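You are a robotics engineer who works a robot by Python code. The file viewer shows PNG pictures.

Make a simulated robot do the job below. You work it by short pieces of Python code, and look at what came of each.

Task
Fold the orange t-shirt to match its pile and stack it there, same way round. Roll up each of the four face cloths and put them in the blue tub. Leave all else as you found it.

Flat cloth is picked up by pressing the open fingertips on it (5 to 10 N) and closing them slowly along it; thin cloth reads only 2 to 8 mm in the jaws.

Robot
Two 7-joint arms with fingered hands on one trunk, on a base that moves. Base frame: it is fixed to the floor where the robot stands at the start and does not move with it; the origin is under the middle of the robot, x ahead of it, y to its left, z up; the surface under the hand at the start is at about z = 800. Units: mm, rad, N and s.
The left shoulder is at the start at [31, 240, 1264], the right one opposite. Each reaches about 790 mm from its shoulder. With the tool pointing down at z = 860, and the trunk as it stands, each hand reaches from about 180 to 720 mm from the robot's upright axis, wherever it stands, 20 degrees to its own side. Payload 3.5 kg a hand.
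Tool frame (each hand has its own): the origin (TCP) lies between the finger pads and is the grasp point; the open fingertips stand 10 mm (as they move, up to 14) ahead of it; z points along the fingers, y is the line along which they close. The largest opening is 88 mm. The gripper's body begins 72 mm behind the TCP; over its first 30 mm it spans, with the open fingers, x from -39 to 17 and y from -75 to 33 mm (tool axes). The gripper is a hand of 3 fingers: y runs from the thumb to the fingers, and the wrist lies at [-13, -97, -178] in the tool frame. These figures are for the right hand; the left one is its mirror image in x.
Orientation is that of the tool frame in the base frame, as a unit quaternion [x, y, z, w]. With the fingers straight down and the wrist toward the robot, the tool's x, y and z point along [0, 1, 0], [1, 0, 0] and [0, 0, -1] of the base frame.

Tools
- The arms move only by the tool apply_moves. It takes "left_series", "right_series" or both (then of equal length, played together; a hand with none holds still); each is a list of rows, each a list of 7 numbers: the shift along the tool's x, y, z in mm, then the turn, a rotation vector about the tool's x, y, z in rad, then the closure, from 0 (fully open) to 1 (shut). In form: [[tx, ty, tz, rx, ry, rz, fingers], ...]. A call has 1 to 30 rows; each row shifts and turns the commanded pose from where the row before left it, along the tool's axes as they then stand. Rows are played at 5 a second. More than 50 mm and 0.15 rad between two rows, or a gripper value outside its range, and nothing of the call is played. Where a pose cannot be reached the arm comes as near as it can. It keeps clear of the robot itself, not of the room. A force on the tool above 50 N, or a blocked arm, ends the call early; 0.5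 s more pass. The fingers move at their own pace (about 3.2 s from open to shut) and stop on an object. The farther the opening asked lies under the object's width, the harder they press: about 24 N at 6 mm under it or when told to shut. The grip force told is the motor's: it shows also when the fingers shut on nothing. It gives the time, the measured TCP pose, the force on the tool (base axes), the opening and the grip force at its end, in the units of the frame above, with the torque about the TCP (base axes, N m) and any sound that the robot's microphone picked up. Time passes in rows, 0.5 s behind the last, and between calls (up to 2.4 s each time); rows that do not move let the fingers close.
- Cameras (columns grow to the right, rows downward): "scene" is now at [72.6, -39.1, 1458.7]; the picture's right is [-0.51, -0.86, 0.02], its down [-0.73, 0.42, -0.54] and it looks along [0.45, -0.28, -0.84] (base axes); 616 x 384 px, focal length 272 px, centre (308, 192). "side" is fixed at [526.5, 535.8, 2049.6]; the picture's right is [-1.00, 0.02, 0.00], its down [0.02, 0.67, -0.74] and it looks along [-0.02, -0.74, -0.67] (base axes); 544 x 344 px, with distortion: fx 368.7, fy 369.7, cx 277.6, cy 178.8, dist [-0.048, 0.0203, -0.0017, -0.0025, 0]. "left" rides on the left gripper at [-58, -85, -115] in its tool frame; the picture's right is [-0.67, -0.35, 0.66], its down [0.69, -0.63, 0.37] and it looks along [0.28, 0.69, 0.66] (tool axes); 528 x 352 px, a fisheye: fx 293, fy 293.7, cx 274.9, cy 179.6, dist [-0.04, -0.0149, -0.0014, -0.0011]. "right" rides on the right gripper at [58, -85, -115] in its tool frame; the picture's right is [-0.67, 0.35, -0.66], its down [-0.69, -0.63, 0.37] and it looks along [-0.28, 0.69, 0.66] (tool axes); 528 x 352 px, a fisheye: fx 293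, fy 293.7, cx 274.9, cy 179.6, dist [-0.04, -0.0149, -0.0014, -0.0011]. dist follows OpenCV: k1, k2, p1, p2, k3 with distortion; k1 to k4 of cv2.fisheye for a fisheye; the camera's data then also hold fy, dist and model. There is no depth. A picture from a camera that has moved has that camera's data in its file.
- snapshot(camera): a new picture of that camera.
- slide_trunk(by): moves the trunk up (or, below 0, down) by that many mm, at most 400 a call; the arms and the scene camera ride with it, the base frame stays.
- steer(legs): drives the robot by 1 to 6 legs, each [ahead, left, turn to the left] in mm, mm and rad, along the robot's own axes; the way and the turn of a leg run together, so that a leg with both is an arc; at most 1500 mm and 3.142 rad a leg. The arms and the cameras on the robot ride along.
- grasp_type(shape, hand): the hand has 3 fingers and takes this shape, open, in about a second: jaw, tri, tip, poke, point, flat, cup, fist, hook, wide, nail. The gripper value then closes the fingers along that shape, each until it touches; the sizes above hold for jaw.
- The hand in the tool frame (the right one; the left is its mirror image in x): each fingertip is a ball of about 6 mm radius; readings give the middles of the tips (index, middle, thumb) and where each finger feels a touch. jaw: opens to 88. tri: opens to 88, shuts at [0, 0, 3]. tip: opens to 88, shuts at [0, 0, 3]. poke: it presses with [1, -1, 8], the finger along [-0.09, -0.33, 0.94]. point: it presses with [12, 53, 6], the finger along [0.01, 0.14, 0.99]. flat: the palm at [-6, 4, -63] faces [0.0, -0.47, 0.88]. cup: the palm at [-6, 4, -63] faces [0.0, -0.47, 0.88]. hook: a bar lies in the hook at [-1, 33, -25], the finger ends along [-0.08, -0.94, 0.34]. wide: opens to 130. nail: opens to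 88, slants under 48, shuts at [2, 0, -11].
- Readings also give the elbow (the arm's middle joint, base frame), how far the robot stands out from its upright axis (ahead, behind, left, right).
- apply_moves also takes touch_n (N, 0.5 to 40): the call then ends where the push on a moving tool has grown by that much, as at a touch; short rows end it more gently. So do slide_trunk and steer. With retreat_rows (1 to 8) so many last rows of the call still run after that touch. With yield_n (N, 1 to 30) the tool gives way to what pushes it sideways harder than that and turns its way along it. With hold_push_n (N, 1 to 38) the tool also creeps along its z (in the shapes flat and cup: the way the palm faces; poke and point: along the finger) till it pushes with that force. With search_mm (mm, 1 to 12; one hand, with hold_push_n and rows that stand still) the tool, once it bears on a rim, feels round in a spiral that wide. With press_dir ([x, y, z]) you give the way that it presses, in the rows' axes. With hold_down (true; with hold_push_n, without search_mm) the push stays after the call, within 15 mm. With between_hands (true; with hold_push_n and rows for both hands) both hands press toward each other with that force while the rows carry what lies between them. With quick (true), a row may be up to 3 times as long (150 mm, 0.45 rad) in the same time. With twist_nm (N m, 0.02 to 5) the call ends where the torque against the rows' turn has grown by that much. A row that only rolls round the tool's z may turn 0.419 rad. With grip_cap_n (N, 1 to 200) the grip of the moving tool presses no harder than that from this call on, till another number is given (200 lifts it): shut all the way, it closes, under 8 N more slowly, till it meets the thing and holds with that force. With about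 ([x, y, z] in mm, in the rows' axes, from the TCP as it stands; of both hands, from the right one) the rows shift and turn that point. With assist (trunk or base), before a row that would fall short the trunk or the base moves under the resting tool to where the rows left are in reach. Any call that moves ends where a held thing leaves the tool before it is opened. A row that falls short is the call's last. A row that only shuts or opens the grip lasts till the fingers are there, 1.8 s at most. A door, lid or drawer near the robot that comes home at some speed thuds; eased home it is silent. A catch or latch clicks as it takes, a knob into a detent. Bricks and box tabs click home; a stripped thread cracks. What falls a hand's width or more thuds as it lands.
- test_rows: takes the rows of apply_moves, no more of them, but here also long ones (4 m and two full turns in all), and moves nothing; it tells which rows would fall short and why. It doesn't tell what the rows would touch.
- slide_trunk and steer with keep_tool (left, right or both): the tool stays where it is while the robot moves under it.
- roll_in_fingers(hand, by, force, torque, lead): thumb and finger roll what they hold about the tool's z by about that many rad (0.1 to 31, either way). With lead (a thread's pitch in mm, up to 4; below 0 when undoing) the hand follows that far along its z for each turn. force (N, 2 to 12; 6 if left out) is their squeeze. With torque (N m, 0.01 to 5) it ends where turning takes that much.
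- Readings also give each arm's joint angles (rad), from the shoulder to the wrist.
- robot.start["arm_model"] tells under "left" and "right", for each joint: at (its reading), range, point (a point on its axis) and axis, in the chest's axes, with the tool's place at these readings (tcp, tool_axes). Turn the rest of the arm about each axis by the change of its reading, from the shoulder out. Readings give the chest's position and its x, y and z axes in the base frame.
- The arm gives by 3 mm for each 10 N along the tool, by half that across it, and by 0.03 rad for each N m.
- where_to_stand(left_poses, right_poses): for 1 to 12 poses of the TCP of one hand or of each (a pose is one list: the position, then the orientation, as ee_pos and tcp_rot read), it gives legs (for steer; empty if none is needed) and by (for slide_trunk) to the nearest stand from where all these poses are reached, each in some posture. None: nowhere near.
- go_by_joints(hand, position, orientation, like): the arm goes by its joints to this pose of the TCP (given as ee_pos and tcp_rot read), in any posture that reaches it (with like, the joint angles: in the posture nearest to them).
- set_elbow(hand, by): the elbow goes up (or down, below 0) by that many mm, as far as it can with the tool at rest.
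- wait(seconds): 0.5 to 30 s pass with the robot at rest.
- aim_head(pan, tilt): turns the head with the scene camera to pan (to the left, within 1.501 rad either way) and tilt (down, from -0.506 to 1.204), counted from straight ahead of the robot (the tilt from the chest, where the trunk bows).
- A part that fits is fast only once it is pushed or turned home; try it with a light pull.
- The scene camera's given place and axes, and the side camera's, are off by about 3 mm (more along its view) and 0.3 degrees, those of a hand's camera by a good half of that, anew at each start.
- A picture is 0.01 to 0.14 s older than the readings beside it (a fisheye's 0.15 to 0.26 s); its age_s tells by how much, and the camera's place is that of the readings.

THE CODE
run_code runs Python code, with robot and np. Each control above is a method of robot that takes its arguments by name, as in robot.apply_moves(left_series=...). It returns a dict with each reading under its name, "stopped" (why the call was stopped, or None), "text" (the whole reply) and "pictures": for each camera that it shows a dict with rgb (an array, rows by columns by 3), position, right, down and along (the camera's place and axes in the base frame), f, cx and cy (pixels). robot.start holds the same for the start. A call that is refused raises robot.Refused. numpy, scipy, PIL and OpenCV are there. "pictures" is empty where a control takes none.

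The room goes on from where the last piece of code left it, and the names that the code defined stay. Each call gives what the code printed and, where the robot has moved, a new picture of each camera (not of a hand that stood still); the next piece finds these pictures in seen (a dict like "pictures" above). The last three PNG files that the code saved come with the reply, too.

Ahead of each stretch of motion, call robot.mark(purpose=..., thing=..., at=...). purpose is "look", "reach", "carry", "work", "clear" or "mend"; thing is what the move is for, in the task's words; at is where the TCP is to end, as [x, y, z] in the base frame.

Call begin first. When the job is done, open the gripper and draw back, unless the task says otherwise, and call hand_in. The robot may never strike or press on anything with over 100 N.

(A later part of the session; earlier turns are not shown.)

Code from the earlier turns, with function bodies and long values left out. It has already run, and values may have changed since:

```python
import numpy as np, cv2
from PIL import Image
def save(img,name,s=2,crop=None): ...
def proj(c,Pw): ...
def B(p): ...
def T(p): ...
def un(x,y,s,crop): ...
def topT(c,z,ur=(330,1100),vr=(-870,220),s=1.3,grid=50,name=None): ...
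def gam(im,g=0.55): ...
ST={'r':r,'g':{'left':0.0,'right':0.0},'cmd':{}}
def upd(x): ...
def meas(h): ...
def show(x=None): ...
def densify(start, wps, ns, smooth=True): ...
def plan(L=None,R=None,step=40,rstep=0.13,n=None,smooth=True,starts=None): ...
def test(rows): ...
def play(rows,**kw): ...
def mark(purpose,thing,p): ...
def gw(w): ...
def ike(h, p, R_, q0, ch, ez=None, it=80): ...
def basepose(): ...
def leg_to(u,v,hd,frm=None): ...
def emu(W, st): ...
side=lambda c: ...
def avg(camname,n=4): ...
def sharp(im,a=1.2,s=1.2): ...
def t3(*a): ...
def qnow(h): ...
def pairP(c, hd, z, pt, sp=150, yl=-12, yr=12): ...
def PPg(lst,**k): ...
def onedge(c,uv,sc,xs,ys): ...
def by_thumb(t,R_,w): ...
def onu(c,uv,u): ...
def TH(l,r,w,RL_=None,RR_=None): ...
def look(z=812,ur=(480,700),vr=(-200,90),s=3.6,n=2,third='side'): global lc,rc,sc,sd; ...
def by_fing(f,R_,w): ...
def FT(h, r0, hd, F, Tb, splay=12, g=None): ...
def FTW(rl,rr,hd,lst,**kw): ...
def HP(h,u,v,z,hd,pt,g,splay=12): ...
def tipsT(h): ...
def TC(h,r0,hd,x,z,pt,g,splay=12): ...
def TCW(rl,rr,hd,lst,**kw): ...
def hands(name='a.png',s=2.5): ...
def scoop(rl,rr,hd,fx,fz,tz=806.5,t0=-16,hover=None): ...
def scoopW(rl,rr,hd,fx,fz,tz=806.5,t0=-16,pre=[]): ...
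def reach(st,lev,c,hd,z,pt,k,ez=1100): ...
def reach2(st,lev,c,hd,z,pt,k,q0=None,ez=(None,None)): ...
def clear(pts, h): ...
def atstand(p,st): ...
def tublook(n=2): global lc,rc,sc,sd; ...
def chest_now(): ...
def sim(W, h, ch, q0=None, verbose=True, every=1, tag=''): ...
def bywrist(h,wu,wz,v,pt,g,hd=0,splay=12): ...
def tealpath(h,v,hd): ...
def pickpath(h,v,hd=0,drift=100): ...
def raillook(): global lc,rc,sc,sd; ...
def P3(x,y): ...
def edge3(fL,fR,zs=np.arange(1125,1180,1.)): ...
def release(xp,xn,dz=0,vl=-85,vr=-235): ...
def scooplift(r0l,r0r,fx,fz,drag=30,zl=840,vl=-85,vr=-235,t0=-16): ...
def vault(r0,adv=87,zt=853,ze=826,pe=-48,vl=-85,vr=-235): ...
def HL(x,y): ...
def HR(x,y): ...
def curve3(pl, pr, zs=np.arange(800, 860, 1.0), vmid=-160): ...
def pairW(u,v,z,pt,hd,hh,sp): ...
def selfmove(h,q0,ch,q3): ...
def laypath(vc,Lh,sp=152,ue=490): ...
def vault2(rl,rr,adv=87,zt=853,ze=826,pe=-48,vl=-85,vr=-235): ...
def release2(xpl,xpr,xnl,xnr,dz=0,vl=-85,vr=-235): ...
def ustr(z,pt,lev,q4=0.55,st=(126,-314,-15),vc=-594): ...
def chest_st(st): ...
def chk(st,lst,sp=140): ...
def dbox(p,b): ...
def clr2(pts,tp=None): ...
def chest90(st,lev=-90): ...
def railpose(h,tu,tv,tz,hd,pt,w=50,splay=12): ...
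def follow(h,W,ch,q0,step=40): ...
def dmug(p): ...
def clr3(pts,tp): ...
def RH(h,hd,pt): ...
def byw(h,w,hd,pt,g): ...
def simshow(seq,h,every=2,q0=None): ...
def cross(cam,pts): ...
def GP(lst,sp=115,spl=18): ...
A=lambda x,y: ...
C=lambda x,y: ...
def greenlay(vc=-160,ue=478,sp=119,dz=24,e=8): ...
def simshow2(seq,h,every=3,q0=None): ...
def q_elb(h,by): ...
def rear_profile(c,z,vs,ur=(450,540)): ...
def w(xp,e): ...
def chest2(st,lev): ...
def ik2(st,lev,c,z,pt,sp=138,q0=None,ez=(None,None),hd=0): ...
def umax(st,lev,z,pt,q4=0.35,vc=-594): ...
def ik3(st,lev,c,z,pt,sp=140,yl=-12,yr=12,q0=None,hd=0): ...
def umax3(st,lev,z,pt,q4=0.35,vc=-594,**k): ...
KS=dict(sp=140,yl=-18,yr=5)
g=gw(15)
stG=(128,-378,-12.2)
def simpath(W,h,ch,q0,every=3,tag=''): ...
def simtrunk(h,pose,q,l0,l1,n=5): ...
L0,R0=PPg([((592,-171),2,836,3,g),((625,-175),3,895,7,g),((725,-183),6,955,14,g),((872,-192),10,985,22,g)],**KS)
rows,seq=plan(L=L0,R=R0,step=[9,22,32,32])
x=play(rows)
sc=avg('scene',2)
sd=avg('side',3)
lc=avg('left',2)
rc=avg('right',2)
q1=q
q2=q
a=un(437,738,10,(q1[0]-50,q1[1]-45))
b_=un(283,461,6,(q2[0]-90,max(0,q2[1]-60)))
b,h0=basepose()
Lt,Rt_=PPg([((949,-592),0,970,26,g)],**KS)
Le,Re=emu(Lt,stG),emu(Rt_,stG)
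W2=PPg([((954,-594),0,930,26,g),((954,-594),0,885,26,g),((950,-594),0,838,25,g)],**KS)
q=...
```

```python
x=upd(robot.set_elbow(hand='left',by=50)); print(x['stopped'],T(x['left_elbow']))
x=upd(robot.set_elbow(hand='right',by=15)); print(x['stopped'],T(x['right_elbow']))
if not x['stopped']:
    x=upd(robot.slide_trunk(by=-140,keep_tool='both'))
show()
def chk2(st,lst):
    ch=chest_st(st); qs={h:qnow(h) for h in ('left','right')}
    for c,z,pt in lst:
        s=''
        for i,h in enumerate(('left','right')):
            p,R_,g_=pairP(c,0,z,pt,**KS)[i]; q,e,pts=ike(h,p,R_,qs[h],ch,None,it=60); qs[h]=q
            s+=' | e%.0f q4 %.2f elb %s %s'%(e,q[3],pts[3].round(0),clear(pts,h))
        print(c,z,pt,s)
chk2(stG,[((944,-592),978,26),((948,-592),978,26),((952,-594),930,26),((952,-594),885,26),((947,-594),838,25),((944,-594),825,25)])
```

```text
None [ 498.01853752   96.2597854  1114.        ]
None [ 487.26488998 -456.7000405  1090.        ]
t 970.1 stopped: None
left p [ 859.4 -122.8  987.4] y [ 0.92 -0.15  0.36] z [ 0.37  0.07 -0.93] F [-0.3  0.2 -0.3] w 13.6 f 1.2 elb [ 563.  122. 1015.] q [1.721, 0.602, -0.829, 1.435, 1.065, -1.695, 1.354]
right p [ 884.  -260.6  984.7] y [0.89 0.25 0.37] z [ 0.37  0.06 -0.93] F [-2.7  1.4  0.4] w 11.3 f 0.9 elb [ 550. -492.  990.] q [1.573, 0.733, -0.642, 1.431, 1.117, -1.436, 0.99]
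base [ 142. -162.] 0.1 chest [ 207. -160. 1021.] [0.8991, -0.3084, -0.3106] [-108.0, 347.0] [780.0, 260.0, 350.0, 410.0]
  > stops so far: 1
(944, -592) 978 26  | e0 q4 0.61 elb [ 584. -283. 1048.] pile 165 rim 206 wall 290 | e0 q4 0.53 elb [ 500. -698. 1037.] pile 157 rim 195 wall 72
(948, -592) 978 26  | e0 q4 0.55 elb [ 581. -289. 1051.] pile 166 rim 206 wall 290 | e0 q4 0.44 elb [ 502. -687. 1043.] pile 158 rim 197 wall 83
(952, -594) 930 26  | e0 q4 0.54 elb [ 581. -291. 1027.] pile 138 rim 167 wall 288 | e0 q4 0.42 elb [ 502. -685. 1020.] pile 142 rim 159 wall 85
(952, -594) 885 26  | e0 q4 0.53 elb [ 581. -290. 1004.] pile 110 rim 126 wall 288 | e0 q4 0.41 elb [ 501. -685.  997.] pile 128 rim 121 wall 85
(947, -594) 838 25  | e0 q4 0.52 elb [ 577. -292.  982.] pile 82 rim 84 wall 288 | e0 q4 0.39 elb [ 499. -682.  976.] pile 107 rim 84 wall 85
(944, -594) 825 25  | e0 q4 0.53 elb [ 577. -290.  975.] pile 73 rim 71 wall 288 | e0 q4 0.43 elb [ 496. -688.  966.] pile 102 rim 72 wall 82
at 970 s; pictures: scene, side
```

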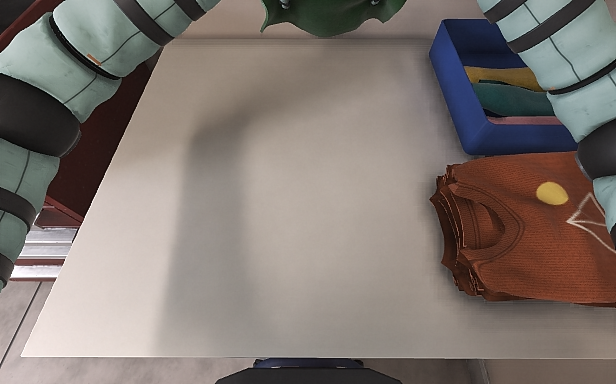

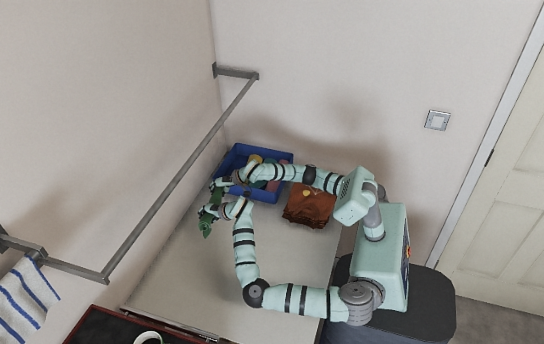

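```python
g=gw(10); ST['g']={'left':g,'right':g}
Lt,Rt_=PPg([((950,-592),0,978,26,g)],**KS); Le,Re=emu(Lt,stG),emu(Rt_,stG)
rows,seq=plan(L=Le,R=Re,step=20); ok=test(rows)
o=sim(seq['right'],'right',chest_now(),every=3); print(atstand(o[-1][2][3],stG))
if ok:
    x=play(rows); show()
    print('at stand: elbow',atstand(T(x['right_elbow']),stG),atstand(meas('left')[0],stG),atstand(meas('right')[0],stG),leg_to(*stG))
    sd=avg('side',3); lc=avg('left',2); rc=avg('right',2); hands('a.png',2.2)
    q=proj(side(sd),B([985,-195,950])).round().astype(int); save(gam(sharp(sd['rgb']),0.7),'c.png',10,(q[0]-50,q[1]-45,q[0]+50,q[1]+45)); q1=q
```

```text
7 rows; ['every row is in reach']
 r 2 [ 936. -262.  982.] e0 m1.05 [ 1.6  0.7 -0.7  1.1  1.1 -1.2  0.8] elb [ 563. -462.  998.] wr [ 784. -313. 1106.] pile 103 rim 169 wall 308
 r 5 [ 988. -264.  979.] e0 m0.65 [ 1.8  0.5 -0.7  0.7  1.1 -1.   0.4] elb [ 573. -412. 1023.] wr [ 834. -318. 1099.] pile 128 rim 186 wall 358
 r 6 [1006. -265.  978.] e0 m0.34 [ 1.9  0.4 -0.6  0.4  1.2 -0.8  0.2] elb [ 573. -375. 1047.] wr [ 850. -320. 1096.] pile 143 rim 210 wall 380
[ 503.22092858 -678.05533975 1046.72746109]
t 972.4 stopped: None
left p [ 979.2 -128.6  977.3] y [ 0.9  -0.12  0.41] z [ 0.43  0.1  -0.9 ] F [ 2.  -0.3 -2.6] w 12.2 f 6.4 elb [ 562.   15. 1050.] q [1.941, 0.297, -0.895, 0.518, 0.85, -1.073, 0.906]
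right p [1010.9 -264.4  976.9] y [0.86 0.27 0.44] z [ 0.43  0.1  -0.9 ] F [-1.6  0.8  0.2] w 9.9 f 4.4 elb [ 566. -357. 1063.] q [1.937, 0.37, -0.586, 0.22, 1.178, -0.775, 0.066]
base [ 142. -162.] 0.1 chest [ 210. -160. 1019.] [0.8976, -0.3078, -0.3155] [-108.0, 347.0] [900.0, 260.0, 300.0, 300.0]
  > left joints allow a turn about the tool's z of: [0.349, -0.175]
  > right joints allow a turn about the tool's z of: [0.524, 0.0]
  > stops so far: 1
at stand: elbow [ 500.75603106 -659.31262202 1063.        ] [ 953.02844823 -523.52635369  977.3       ] [ 955.10710399 -662.96673231  976.9       ] [8.850208896502469, -216.87203578671296, -0.21428805587422514]
at 973 s; pictures: scene, right, left, side, a.png, c.png
```

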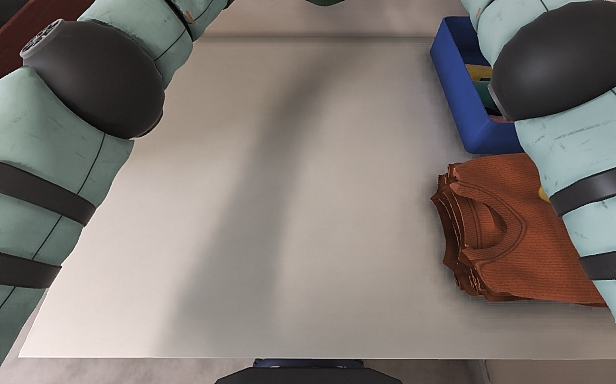

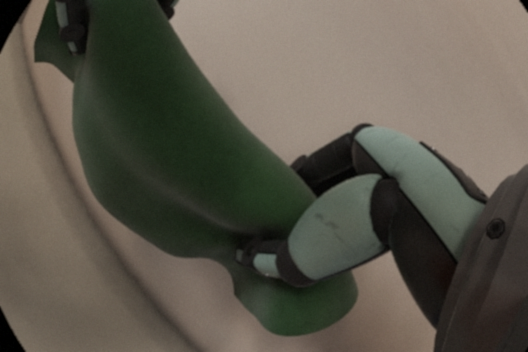

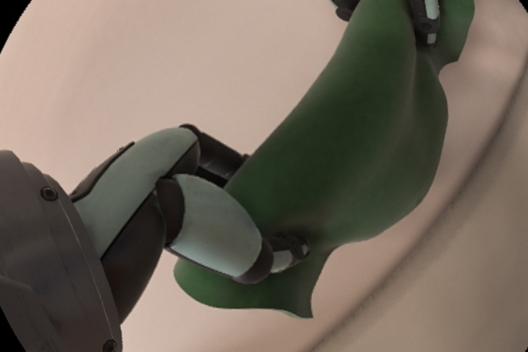

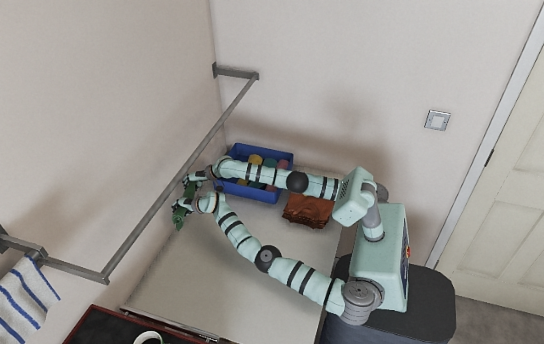

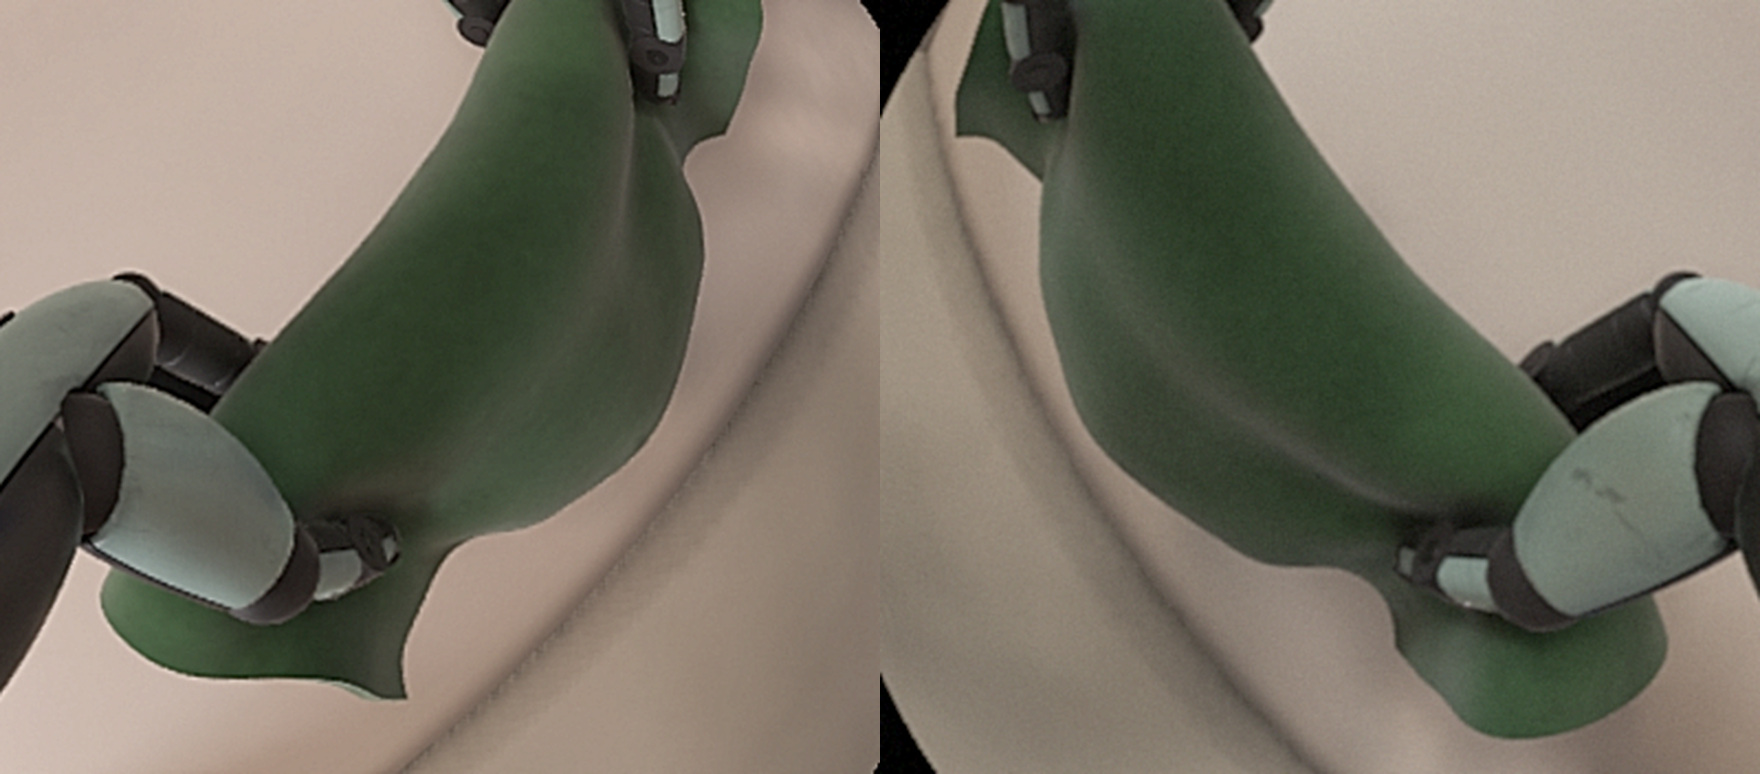

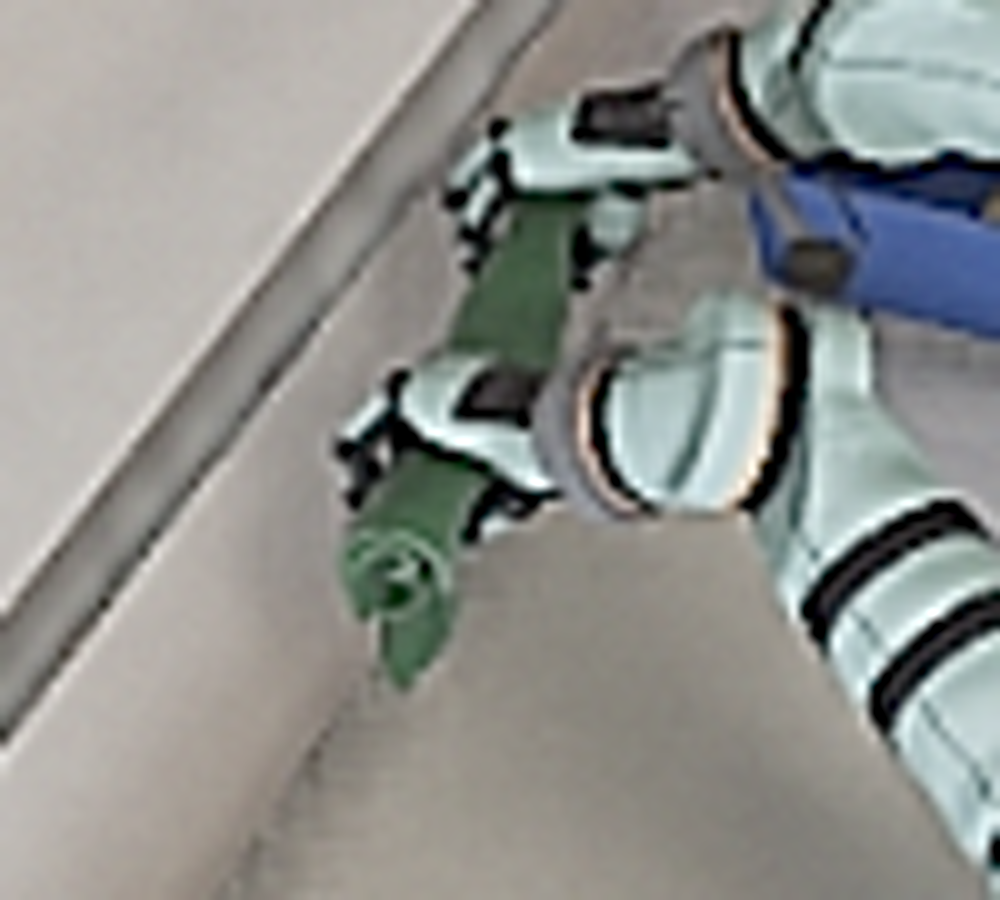

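```python
x=upd(robot.steer(legs=[leg_to(*stG)])); show(); tublook()
```

```text
t 975.5 stopped: None
left p [ 952.9 -519.9  977.5] y [ 0.86 -0.3   0.41] z [ 0.44  0.   -0.9 ] F [ 1.  -0.4 -1.7] w 12.5 f 8.2 elb [ 575. -294. 1050.] q [1.941, 0.297, -0.895, 0.518, 0.85, -1.072, 0.906]
right p [ 954.9 -659.1  977.2] y [0.9  0.09 0.43] z [ 0.44  0.   -0.9 ] F [-2.3  0.9  0.5] w 8.7 f 0.5 elb [ 501. -657. 1063.] q [1.937, 0.37, -0.586, 0.22, 1.175, -0.778, 0.068]
base [ 126. -373.] -11.8 chest [ 194. -390. 1019.] [0.8134, -0.4893, -0.3146] [-109.0, 346.0] [900.0, 250.0, 300.0, 300.0]
  > stops so far: 1
at 976 s; pictures: scene, right, left, side, b.png, c.png, a.png
```

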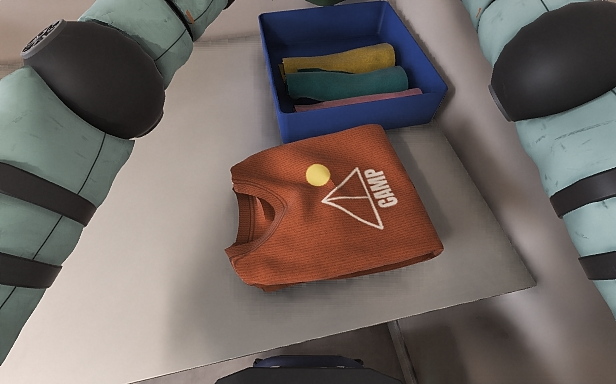

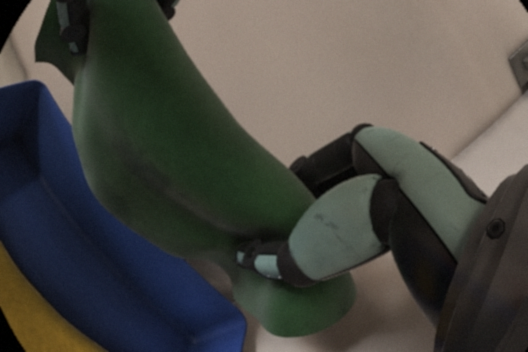

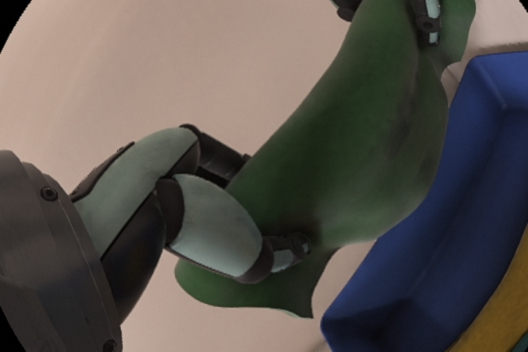

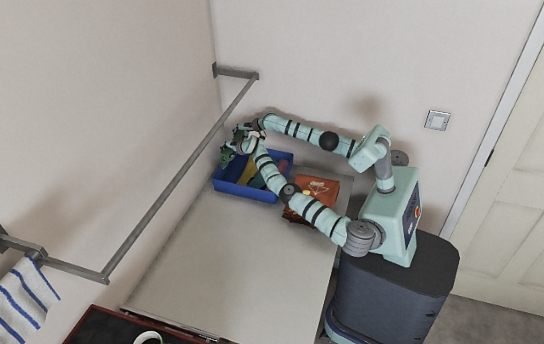

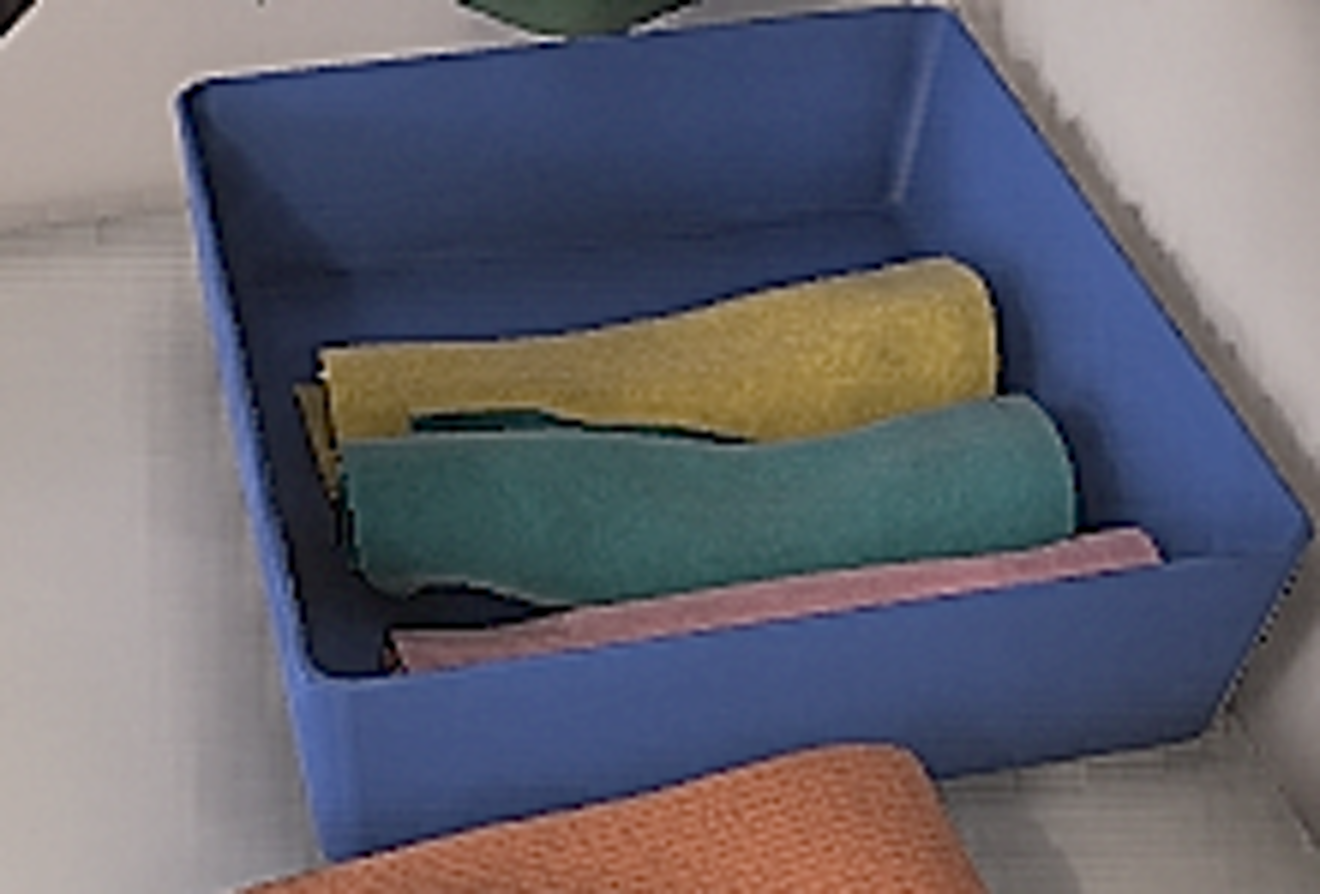

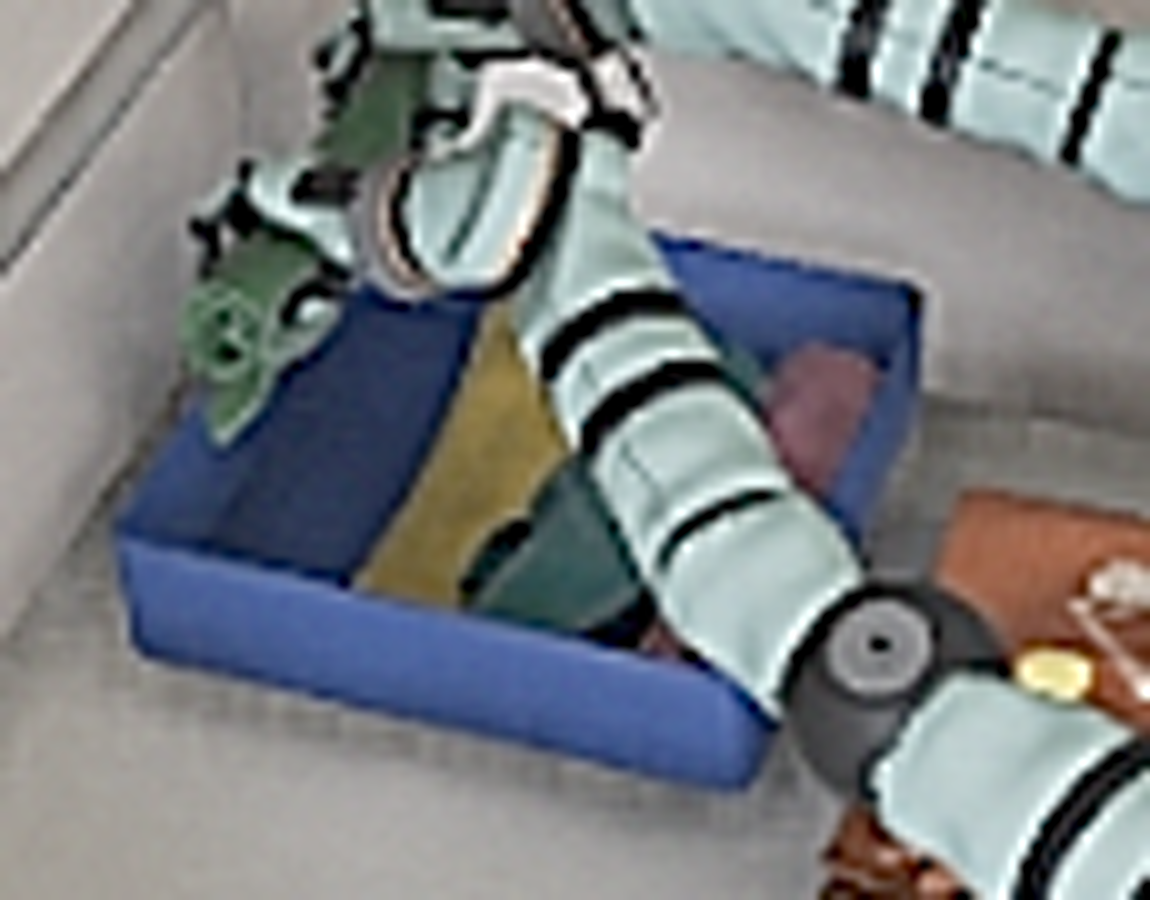

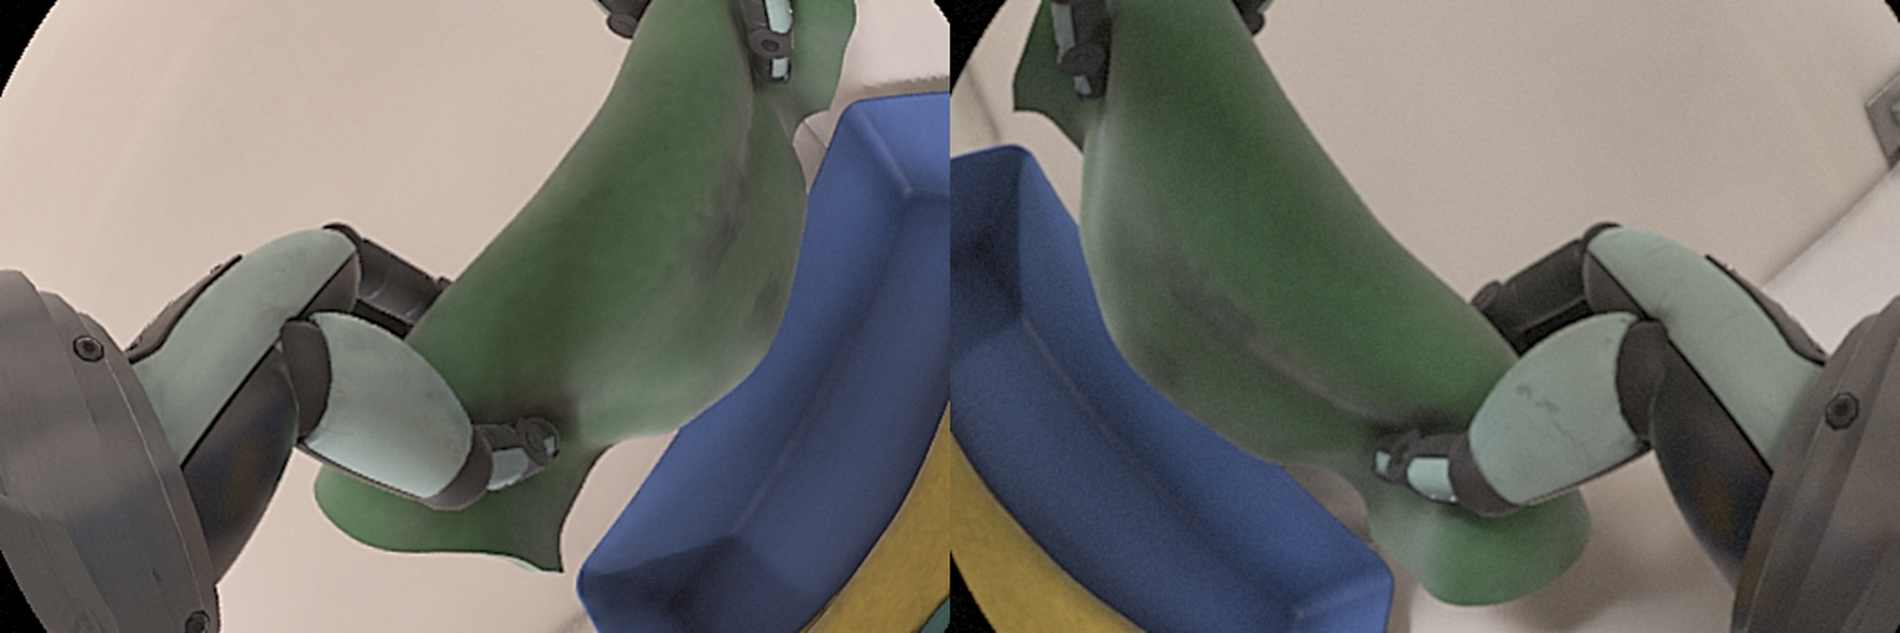

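```python
k=1900/1056
Lp=lambda x_,y_:(x_/k,y_/k); Rp=lambda x_,y_:(x_/k-528,y_/k)
print('far left rim',t3((lc,Lp(581,583)),(rc,Rp(1023,150))))
print('far left floor',t3((lc,Lp(735,537)),(rc,Rp(1020,318))))
print('far right rim',t3((lc,Lp(851,103)),(rc,Rp(1388,573))))
print('far right floor',t3((lc,Lp(908,193)),(rc,Rp(1298,612))))
print('tail left',t3((lc,Lp(562,572)),(rc,Rp(1014,110))))
print('tail mid',t3((lc,Lp(765,360)),(rc,Rp(1135,365))))
print('tail right',t3((lc,Lp(829,110)),(rc,Rp(1370,530))))
ims=[]
for c in (lc,rc):
    d=dict(c); d['rgb']=gam(sharp(c['rgb']),0.7); ims.append(topT(d,818,(850,1030),(-760,-430),2.6,grid=25))
Image.fromarray(np.hstack(ims).astype(np.uint8)).save('a.png')
b,h0=basepose(); stN=(b[0],b[1],h0)
chk2(stN,[((951,-591),978,26),((954,-592),930,26),((955,-593),885,26),((952,-594),860,25),((947,-594),838,24),((942,-594),825,23),((948,-594),850,25)])
```

```text
far left rim (array([1005.3, -449.4,  876.9]), [0.5, 0.5])
far left floor (array([1002.5, -505.3,  804.8]), [0.3, 0.3])
far right rim (array([ 992.5, -729.8,  889. ]), [0.8, 0.8])
far right floor (array([1000.6, -735.4,  808.2]), [1.0, 1.0])
tail left (array([ 952.4, -478.9,  931.2]), [0.2, 0.2])
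tail mid (array([ 975.1, -583.4,  887.7]), [0.2, 0.2])
tail right (array([ 973.8, -693.9,  916.9]), [0.1, 0.1])
(951, -591) 978 26  | e0 q4 0.51 elb [ 580. -295. 1047.] pile 162 rim 204 wall 291 | e0 q4 0.42 elb [ 505. -682. 1042.] pile 154 rim 196 wall 88
(954, -592) 930 26  | e0 q4 0.53 elb [ 582. -292. 1022.] pile 134 rim 165 wall 290 | e0 q4 0.43 elb [ 505. -684. 1015.] pile 138 rim 157 wall 86
(955, -593) 885 26  | e0 q4 0.50 elb [ 579. -294. 1000.] pile 107 rim 125 wall 289 | e0 q4 0.40 elb [ 504. -681.  995.] pile 124 rim 121 wall 86
(952, -594) 860 25  | e0 q4 0.48 elb [ 577. -297.  990.] pile 93 rim 105 wall 288 | e0 q4 0.38 elb [ 503. -680.  985.] pile 116 rim 102 wall 85
(947, -594) 838 24  | e0 q4 0.49 elb [ 576. -295.  979.] pile 80 rim 86 wall 288 | e0 q4 0.42 elb [ 500. -684.  972.] pile 107 rim 84 wall 85
(942, -594) 825 23  | e0 q4 0.52 elb [ 577. -292.  972.] pile 72 rim 76 wall 288 | e0 q4 0.46 elb [ 498. -689.  963.] pile 103 rim 75 wall 81
(948, -594) 850 25  | e0 q4 0.53 elb [ 579. -290.  982.] pile 85 rim 95 wall 288 | e0 q4 0.47 elb [ 499. -690.  972.] pile 113 rim 91 wall 80
at 976 s; pictures: a.png
```

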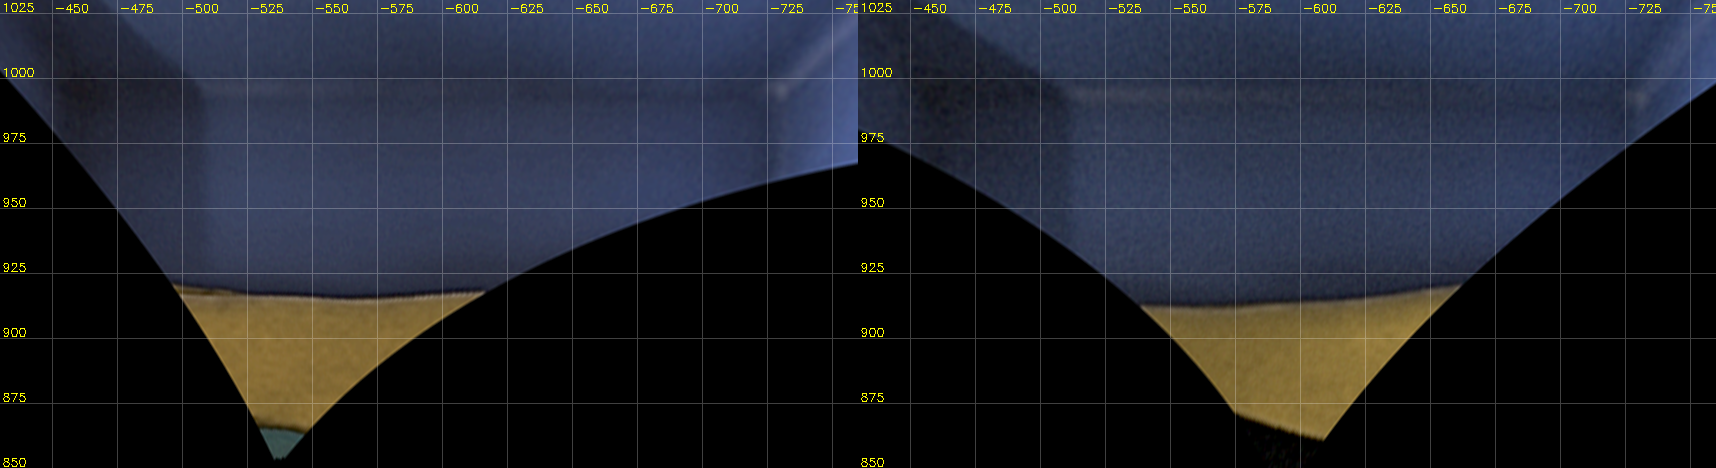

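```python
L,R=PPg([((956,-592),0,930,26,g),((956,-593),0,890,26,g),((953,-593),0,862,25,g),((949,-593),0,846,24.5,g)],**KS)
rows,seq=plan(L=L,R=R,step=[17,14,10,8]); ok=test(rows)
o=sim(seq['right'],'right',chest_now(),every=2); o2=sim(seq['left'],'left',chest_now(),every=4)
if ok and min(a[2][3][1] for a in o)>-686:
    mark('carry','green face cloth roll',(945,-663,832))
    x=play(rows); show(); tublook()
```

```text
12 rows; ['every row is in reach']
 r 1 [ 956. -661.  945.] e0 m0.31 [ 1.8  0.4 -0.6  0.3  1.1 -0.8  0.1] elb [ 507. -673. 1031.] wr [ 792. -683. 1063.] pile 145 rim 172 wall 87
 r 3 [ 956. -662.  916.] e0 m0.35 [ 1.8  0.4 -0.6  0.4  1.1 -0.7  0.1] elb [ 506. -678. 1012.] wr [ 792. -684. 1034.] pile 134 rim 146 wall 86
 r 5 [ 956. -663.  890.] e0 m0.34 [ 1.7  0.4 -0.6  0.4  1.1 -0.7  0.1] elb [ 505. -677. 1000.] wr [ 792. -684. 1008.] pile 126 rim 126 wall 86
 r 7 [ 954. -663.  870.] e0 m0.32 [ 1.7  0.4 -0.6  0.4  1.1 -0.6  0.1] elb [ 505. -675.  992.] wr [ 792. -684.  990.] pile 120 rim 110 wall 86
 r 9 [ 952. -663.  856.] e0 m0.34 [ 1.7  0.4 -0.6  0.4  1.1 -0.6  0.1] elb [ 503. -678.  984.] wr [ 791. -684.  977.] pile 114 rim 99 wall 86
 r 11 [ 949. -663.  846.] e0 m0.38 [ 1.7  0.4 -0.7  0.4  1.1 -0.6  0.2] elb [ 501. -683.  975.] wr [ 788. -684.  968.] pile 110 rim 90 wall 86
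 l 3 [ 956. -522.  916.] e0 m0.46 [ 1.9  0.3 -1.   0.5  0.8 -1.   1. ] elb [ 580. -295. 1016.] wr [ 799. -480. 1037.] pile 127 rim 153 wall 290
 l 7 [ 954. -523.  870.] e0 m0.44 [ 1.8  0.2 -1.   0.5  0.7 -0.9  1. ] elb [ 577. -297.  995.] wr [ 798. -481.  993.] pile 99 rim 113 wall 289
 l 11 [ 949. -523.  846.] e0 m0.47 [ 1.8  0.2 -1.   0.5  0.7 -0.9  1. ] elb [ 578. -293.  982.] wr [ 795. -481.  971.] pile 84 rim 92 wall 289
t 978.6 stopped: None
left p [ 949.2 -523.1  845.4] y [ 0.86 -0.31  0.4 ] z [ 0.42  0.   -0.91] F [ 0.6 -0.9  0.8] w 12.5 f 7.6 elb [ 575. -288.  981.] q [1.737, 0.253, -0.979, 0.552, 0.658, -0.911, 1.045]
right p [ 948.  -663.1  844.5] y [0.9  0.09 0.42] z [ 0.42  0.01 -0.91] F [-0.7  1.4  0.8] w 8.7 f 0.8 elb [ 494. -690.  972.] q [1.642, 0.396, -0.651, 0.471, 1.031, -0.637, 0.202]
base [ 126. -373.] -11.8 chest [ 194. -390. 1019.] [0.8134, -0.489, -0.315] [-109.0, 346.0] [900.0, 250.0, 300.0, 310.0]
  > left joints allow a turn about the tool's z of: [0.349, -0.175]
  > right joints allow a turn about the tool's z of: [0.0, 0.0]
  > stops so far: 1
at 979 s; pictures: scene, right, left, side, b.png, c.png, a.png
```

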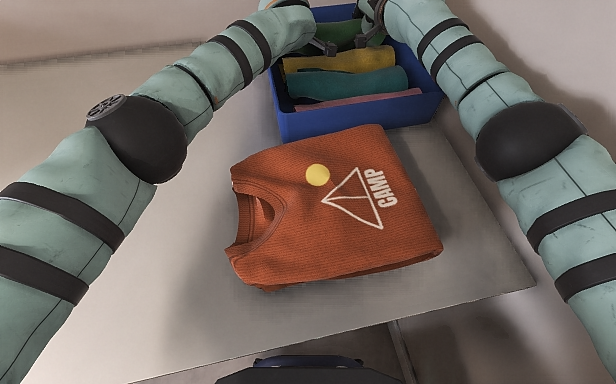

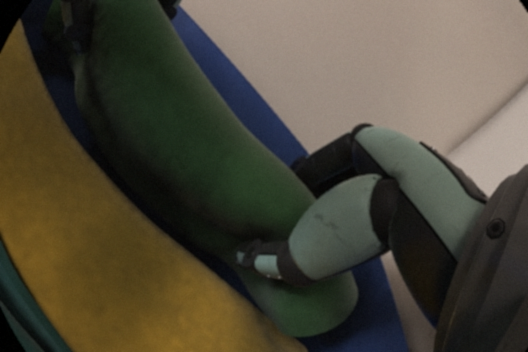

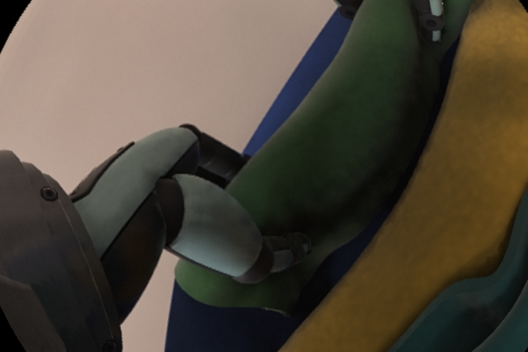

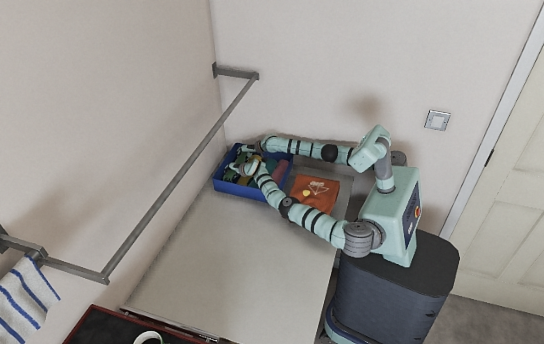

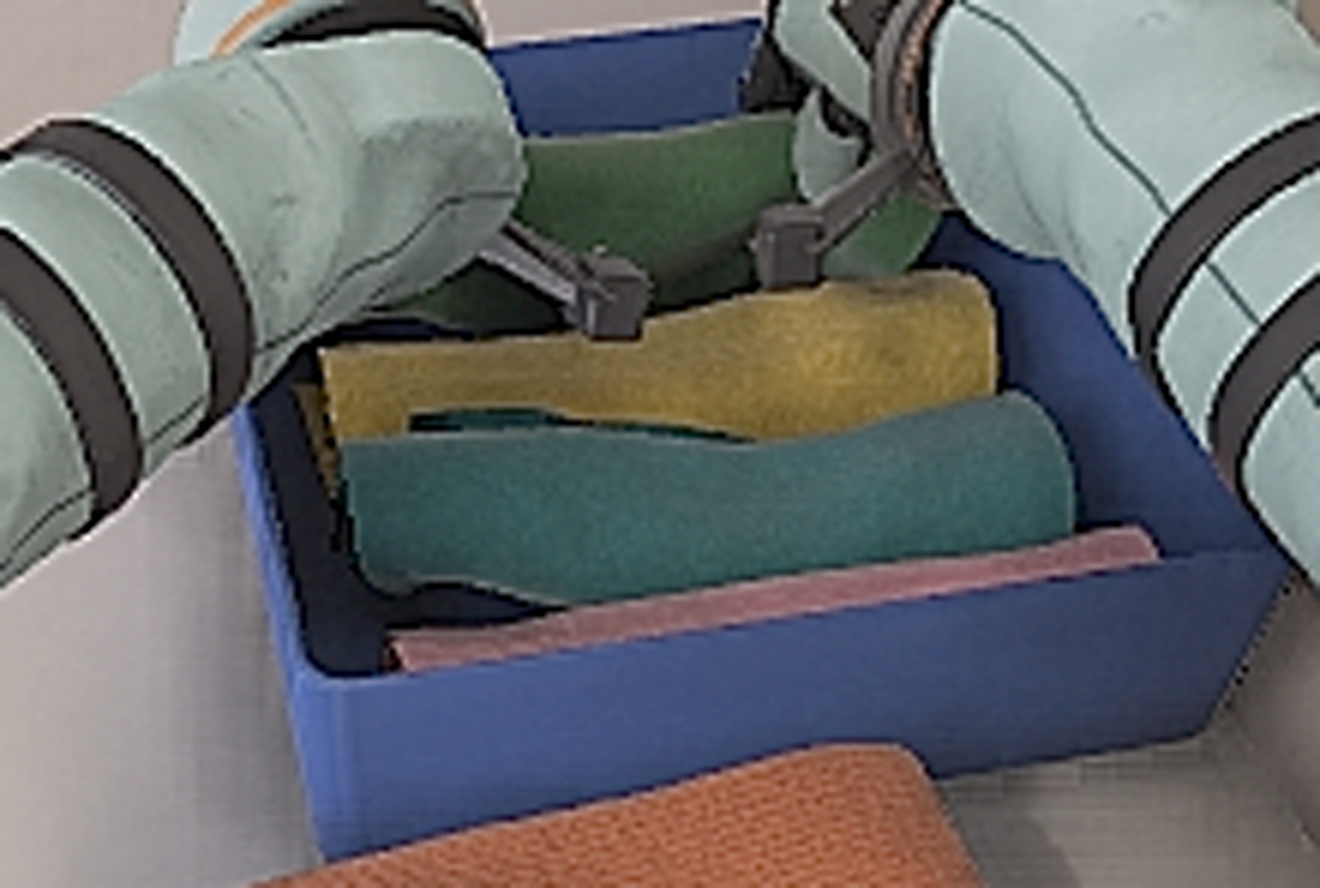

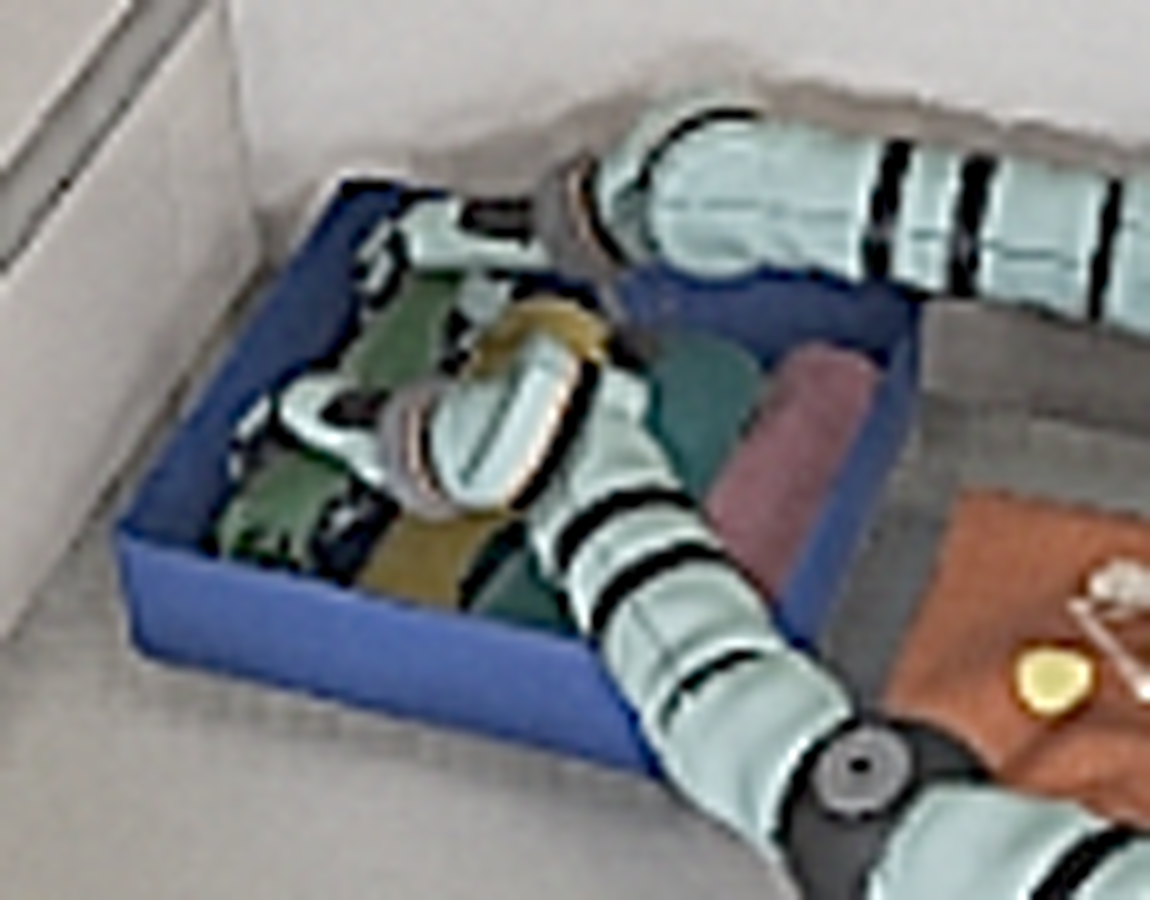

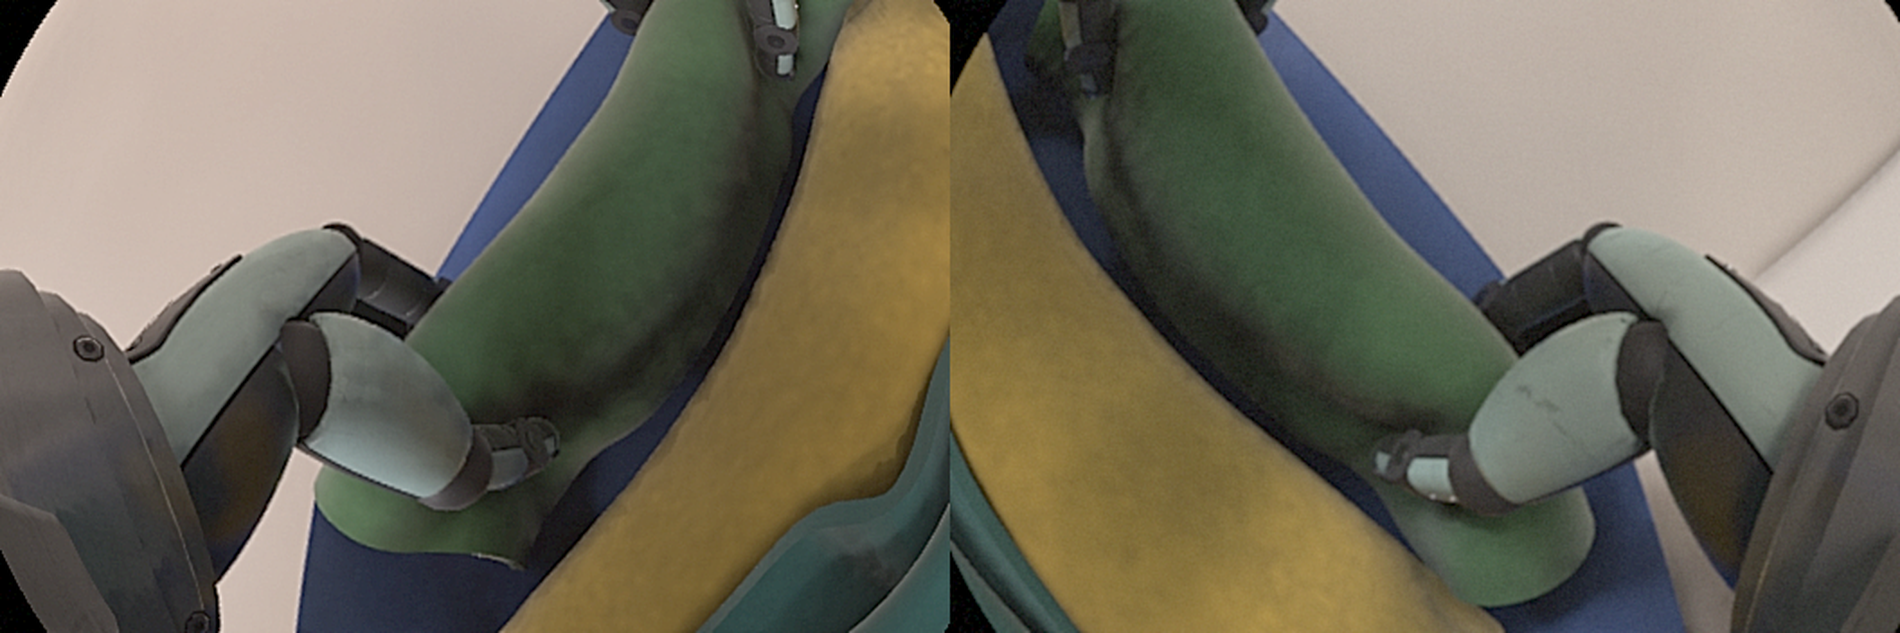

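```python
L,R=PPg([((949,-593),0,830,24.5,g),((949.5,-593),0,831,24.5,gw(36)),((951,-593),0,838,24.5,gw(61))],**KS)
rows,seq=plan(L=L,R=R,n=[3,5,5],smooth=False)
for h in rows: rows[h]+=[[0,0,0,0,0,0,gw(61)]]*2
ok=test(rows)
o=sim(seq['right'],'right',chest_now(),every=3); o2=sim(seq['left'],'left',chest_now(),every=4)
if ok and min(a[2][3][1] for a in o)>-684:
    r1={h:v[:3] for h,v in rows.items()}; r2={h:v[3:] for h,v in rows.items()}
    x=play(r1)
    if not x['stopped']:
        mark('clear','green face cloth roll',(957,-662,950))
        x=play(r2)
    show(); tublook()
```

```text
15 rows; ['every row is in reach']
 r 2 [ 949. -663.  830.] e0 m0.33 [ 1.7  0.4 -0.6  0.4  1.1 -0.6  0.1] elb [ 502. -677.  971.] wr [ 788. -684.  952.] pile 101 rim 78 wall 86
 r 5 [ 949. -663.  831.] e0 m0.32 [ 1.7  0.4 -0.6  0.4  1.1 -0.6  0.1] elb [ 502. -676.  972.] wr [ 789. -684.  953.] pile 101 rim 78 wall 86
 r 8 [ 950. -663.  832.] e0 m0.31 [ 1.7  0.4 -0.6  0.3  1.1 -0.6  0.1] elb [ 503. -674.  974.] wr [ 789. -684.  955.] pile 102 rim 80 wall 86
 r 11 [ 951. -663.  837.] e0 m0.29 [ 1.7  0.3 -0.6  0.3  1.1 -0.6  0.1] elb [ 504. -672.  978.] wr [ 790. -684.  959.] pile 104 rim 84 wall 86
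 r 12 [ 951. -663.  838.] e0 m0.28 [ 1.7  0.3 -0.6  0.3  1.1 -0.6  0. ] elb [ 504. -671.  980.] wr [ 790. -684.  960.] pile 105 rim 86 wall 86
 l 3 [ 949. -523.  830.] e0 m0.44 [ 1.7  0.2 -1.   0.5  0.6 -0.8  1. ] elb [ 575. -297.  975.] wr [ 795. -481.  955.] pile 74 rim 77 wall 289
 l 7 [ 950. -523.  831.] e0 m0.43 [ 1.7  0.2 -1.   0.5  0.6 -0.8  1. ] elb [ 575. -298.  975.] wr [ 795. -481.  956.] pile 75 rim 78 wall 289
 l 11 [ 951. -523.  837.] e0 m0.42 [ 1.7  0.2 -1.   0.5  0.7 -0.8  1. ] elb [ 575. -299.  979.] wr [ 797. -481.  962.] pile 79 rim 83 wall 289
 l 12 [ 951. -523.  838.] e0 m0.42 [ 1.8  0.2 -1.   0.5  0.7 -0.8  1. ] elb [ 575. -300.  980.] wr [ 797. -481.  963.] pile 80 rim 85 wall 289
at 979 s; pictures: scene, side
```

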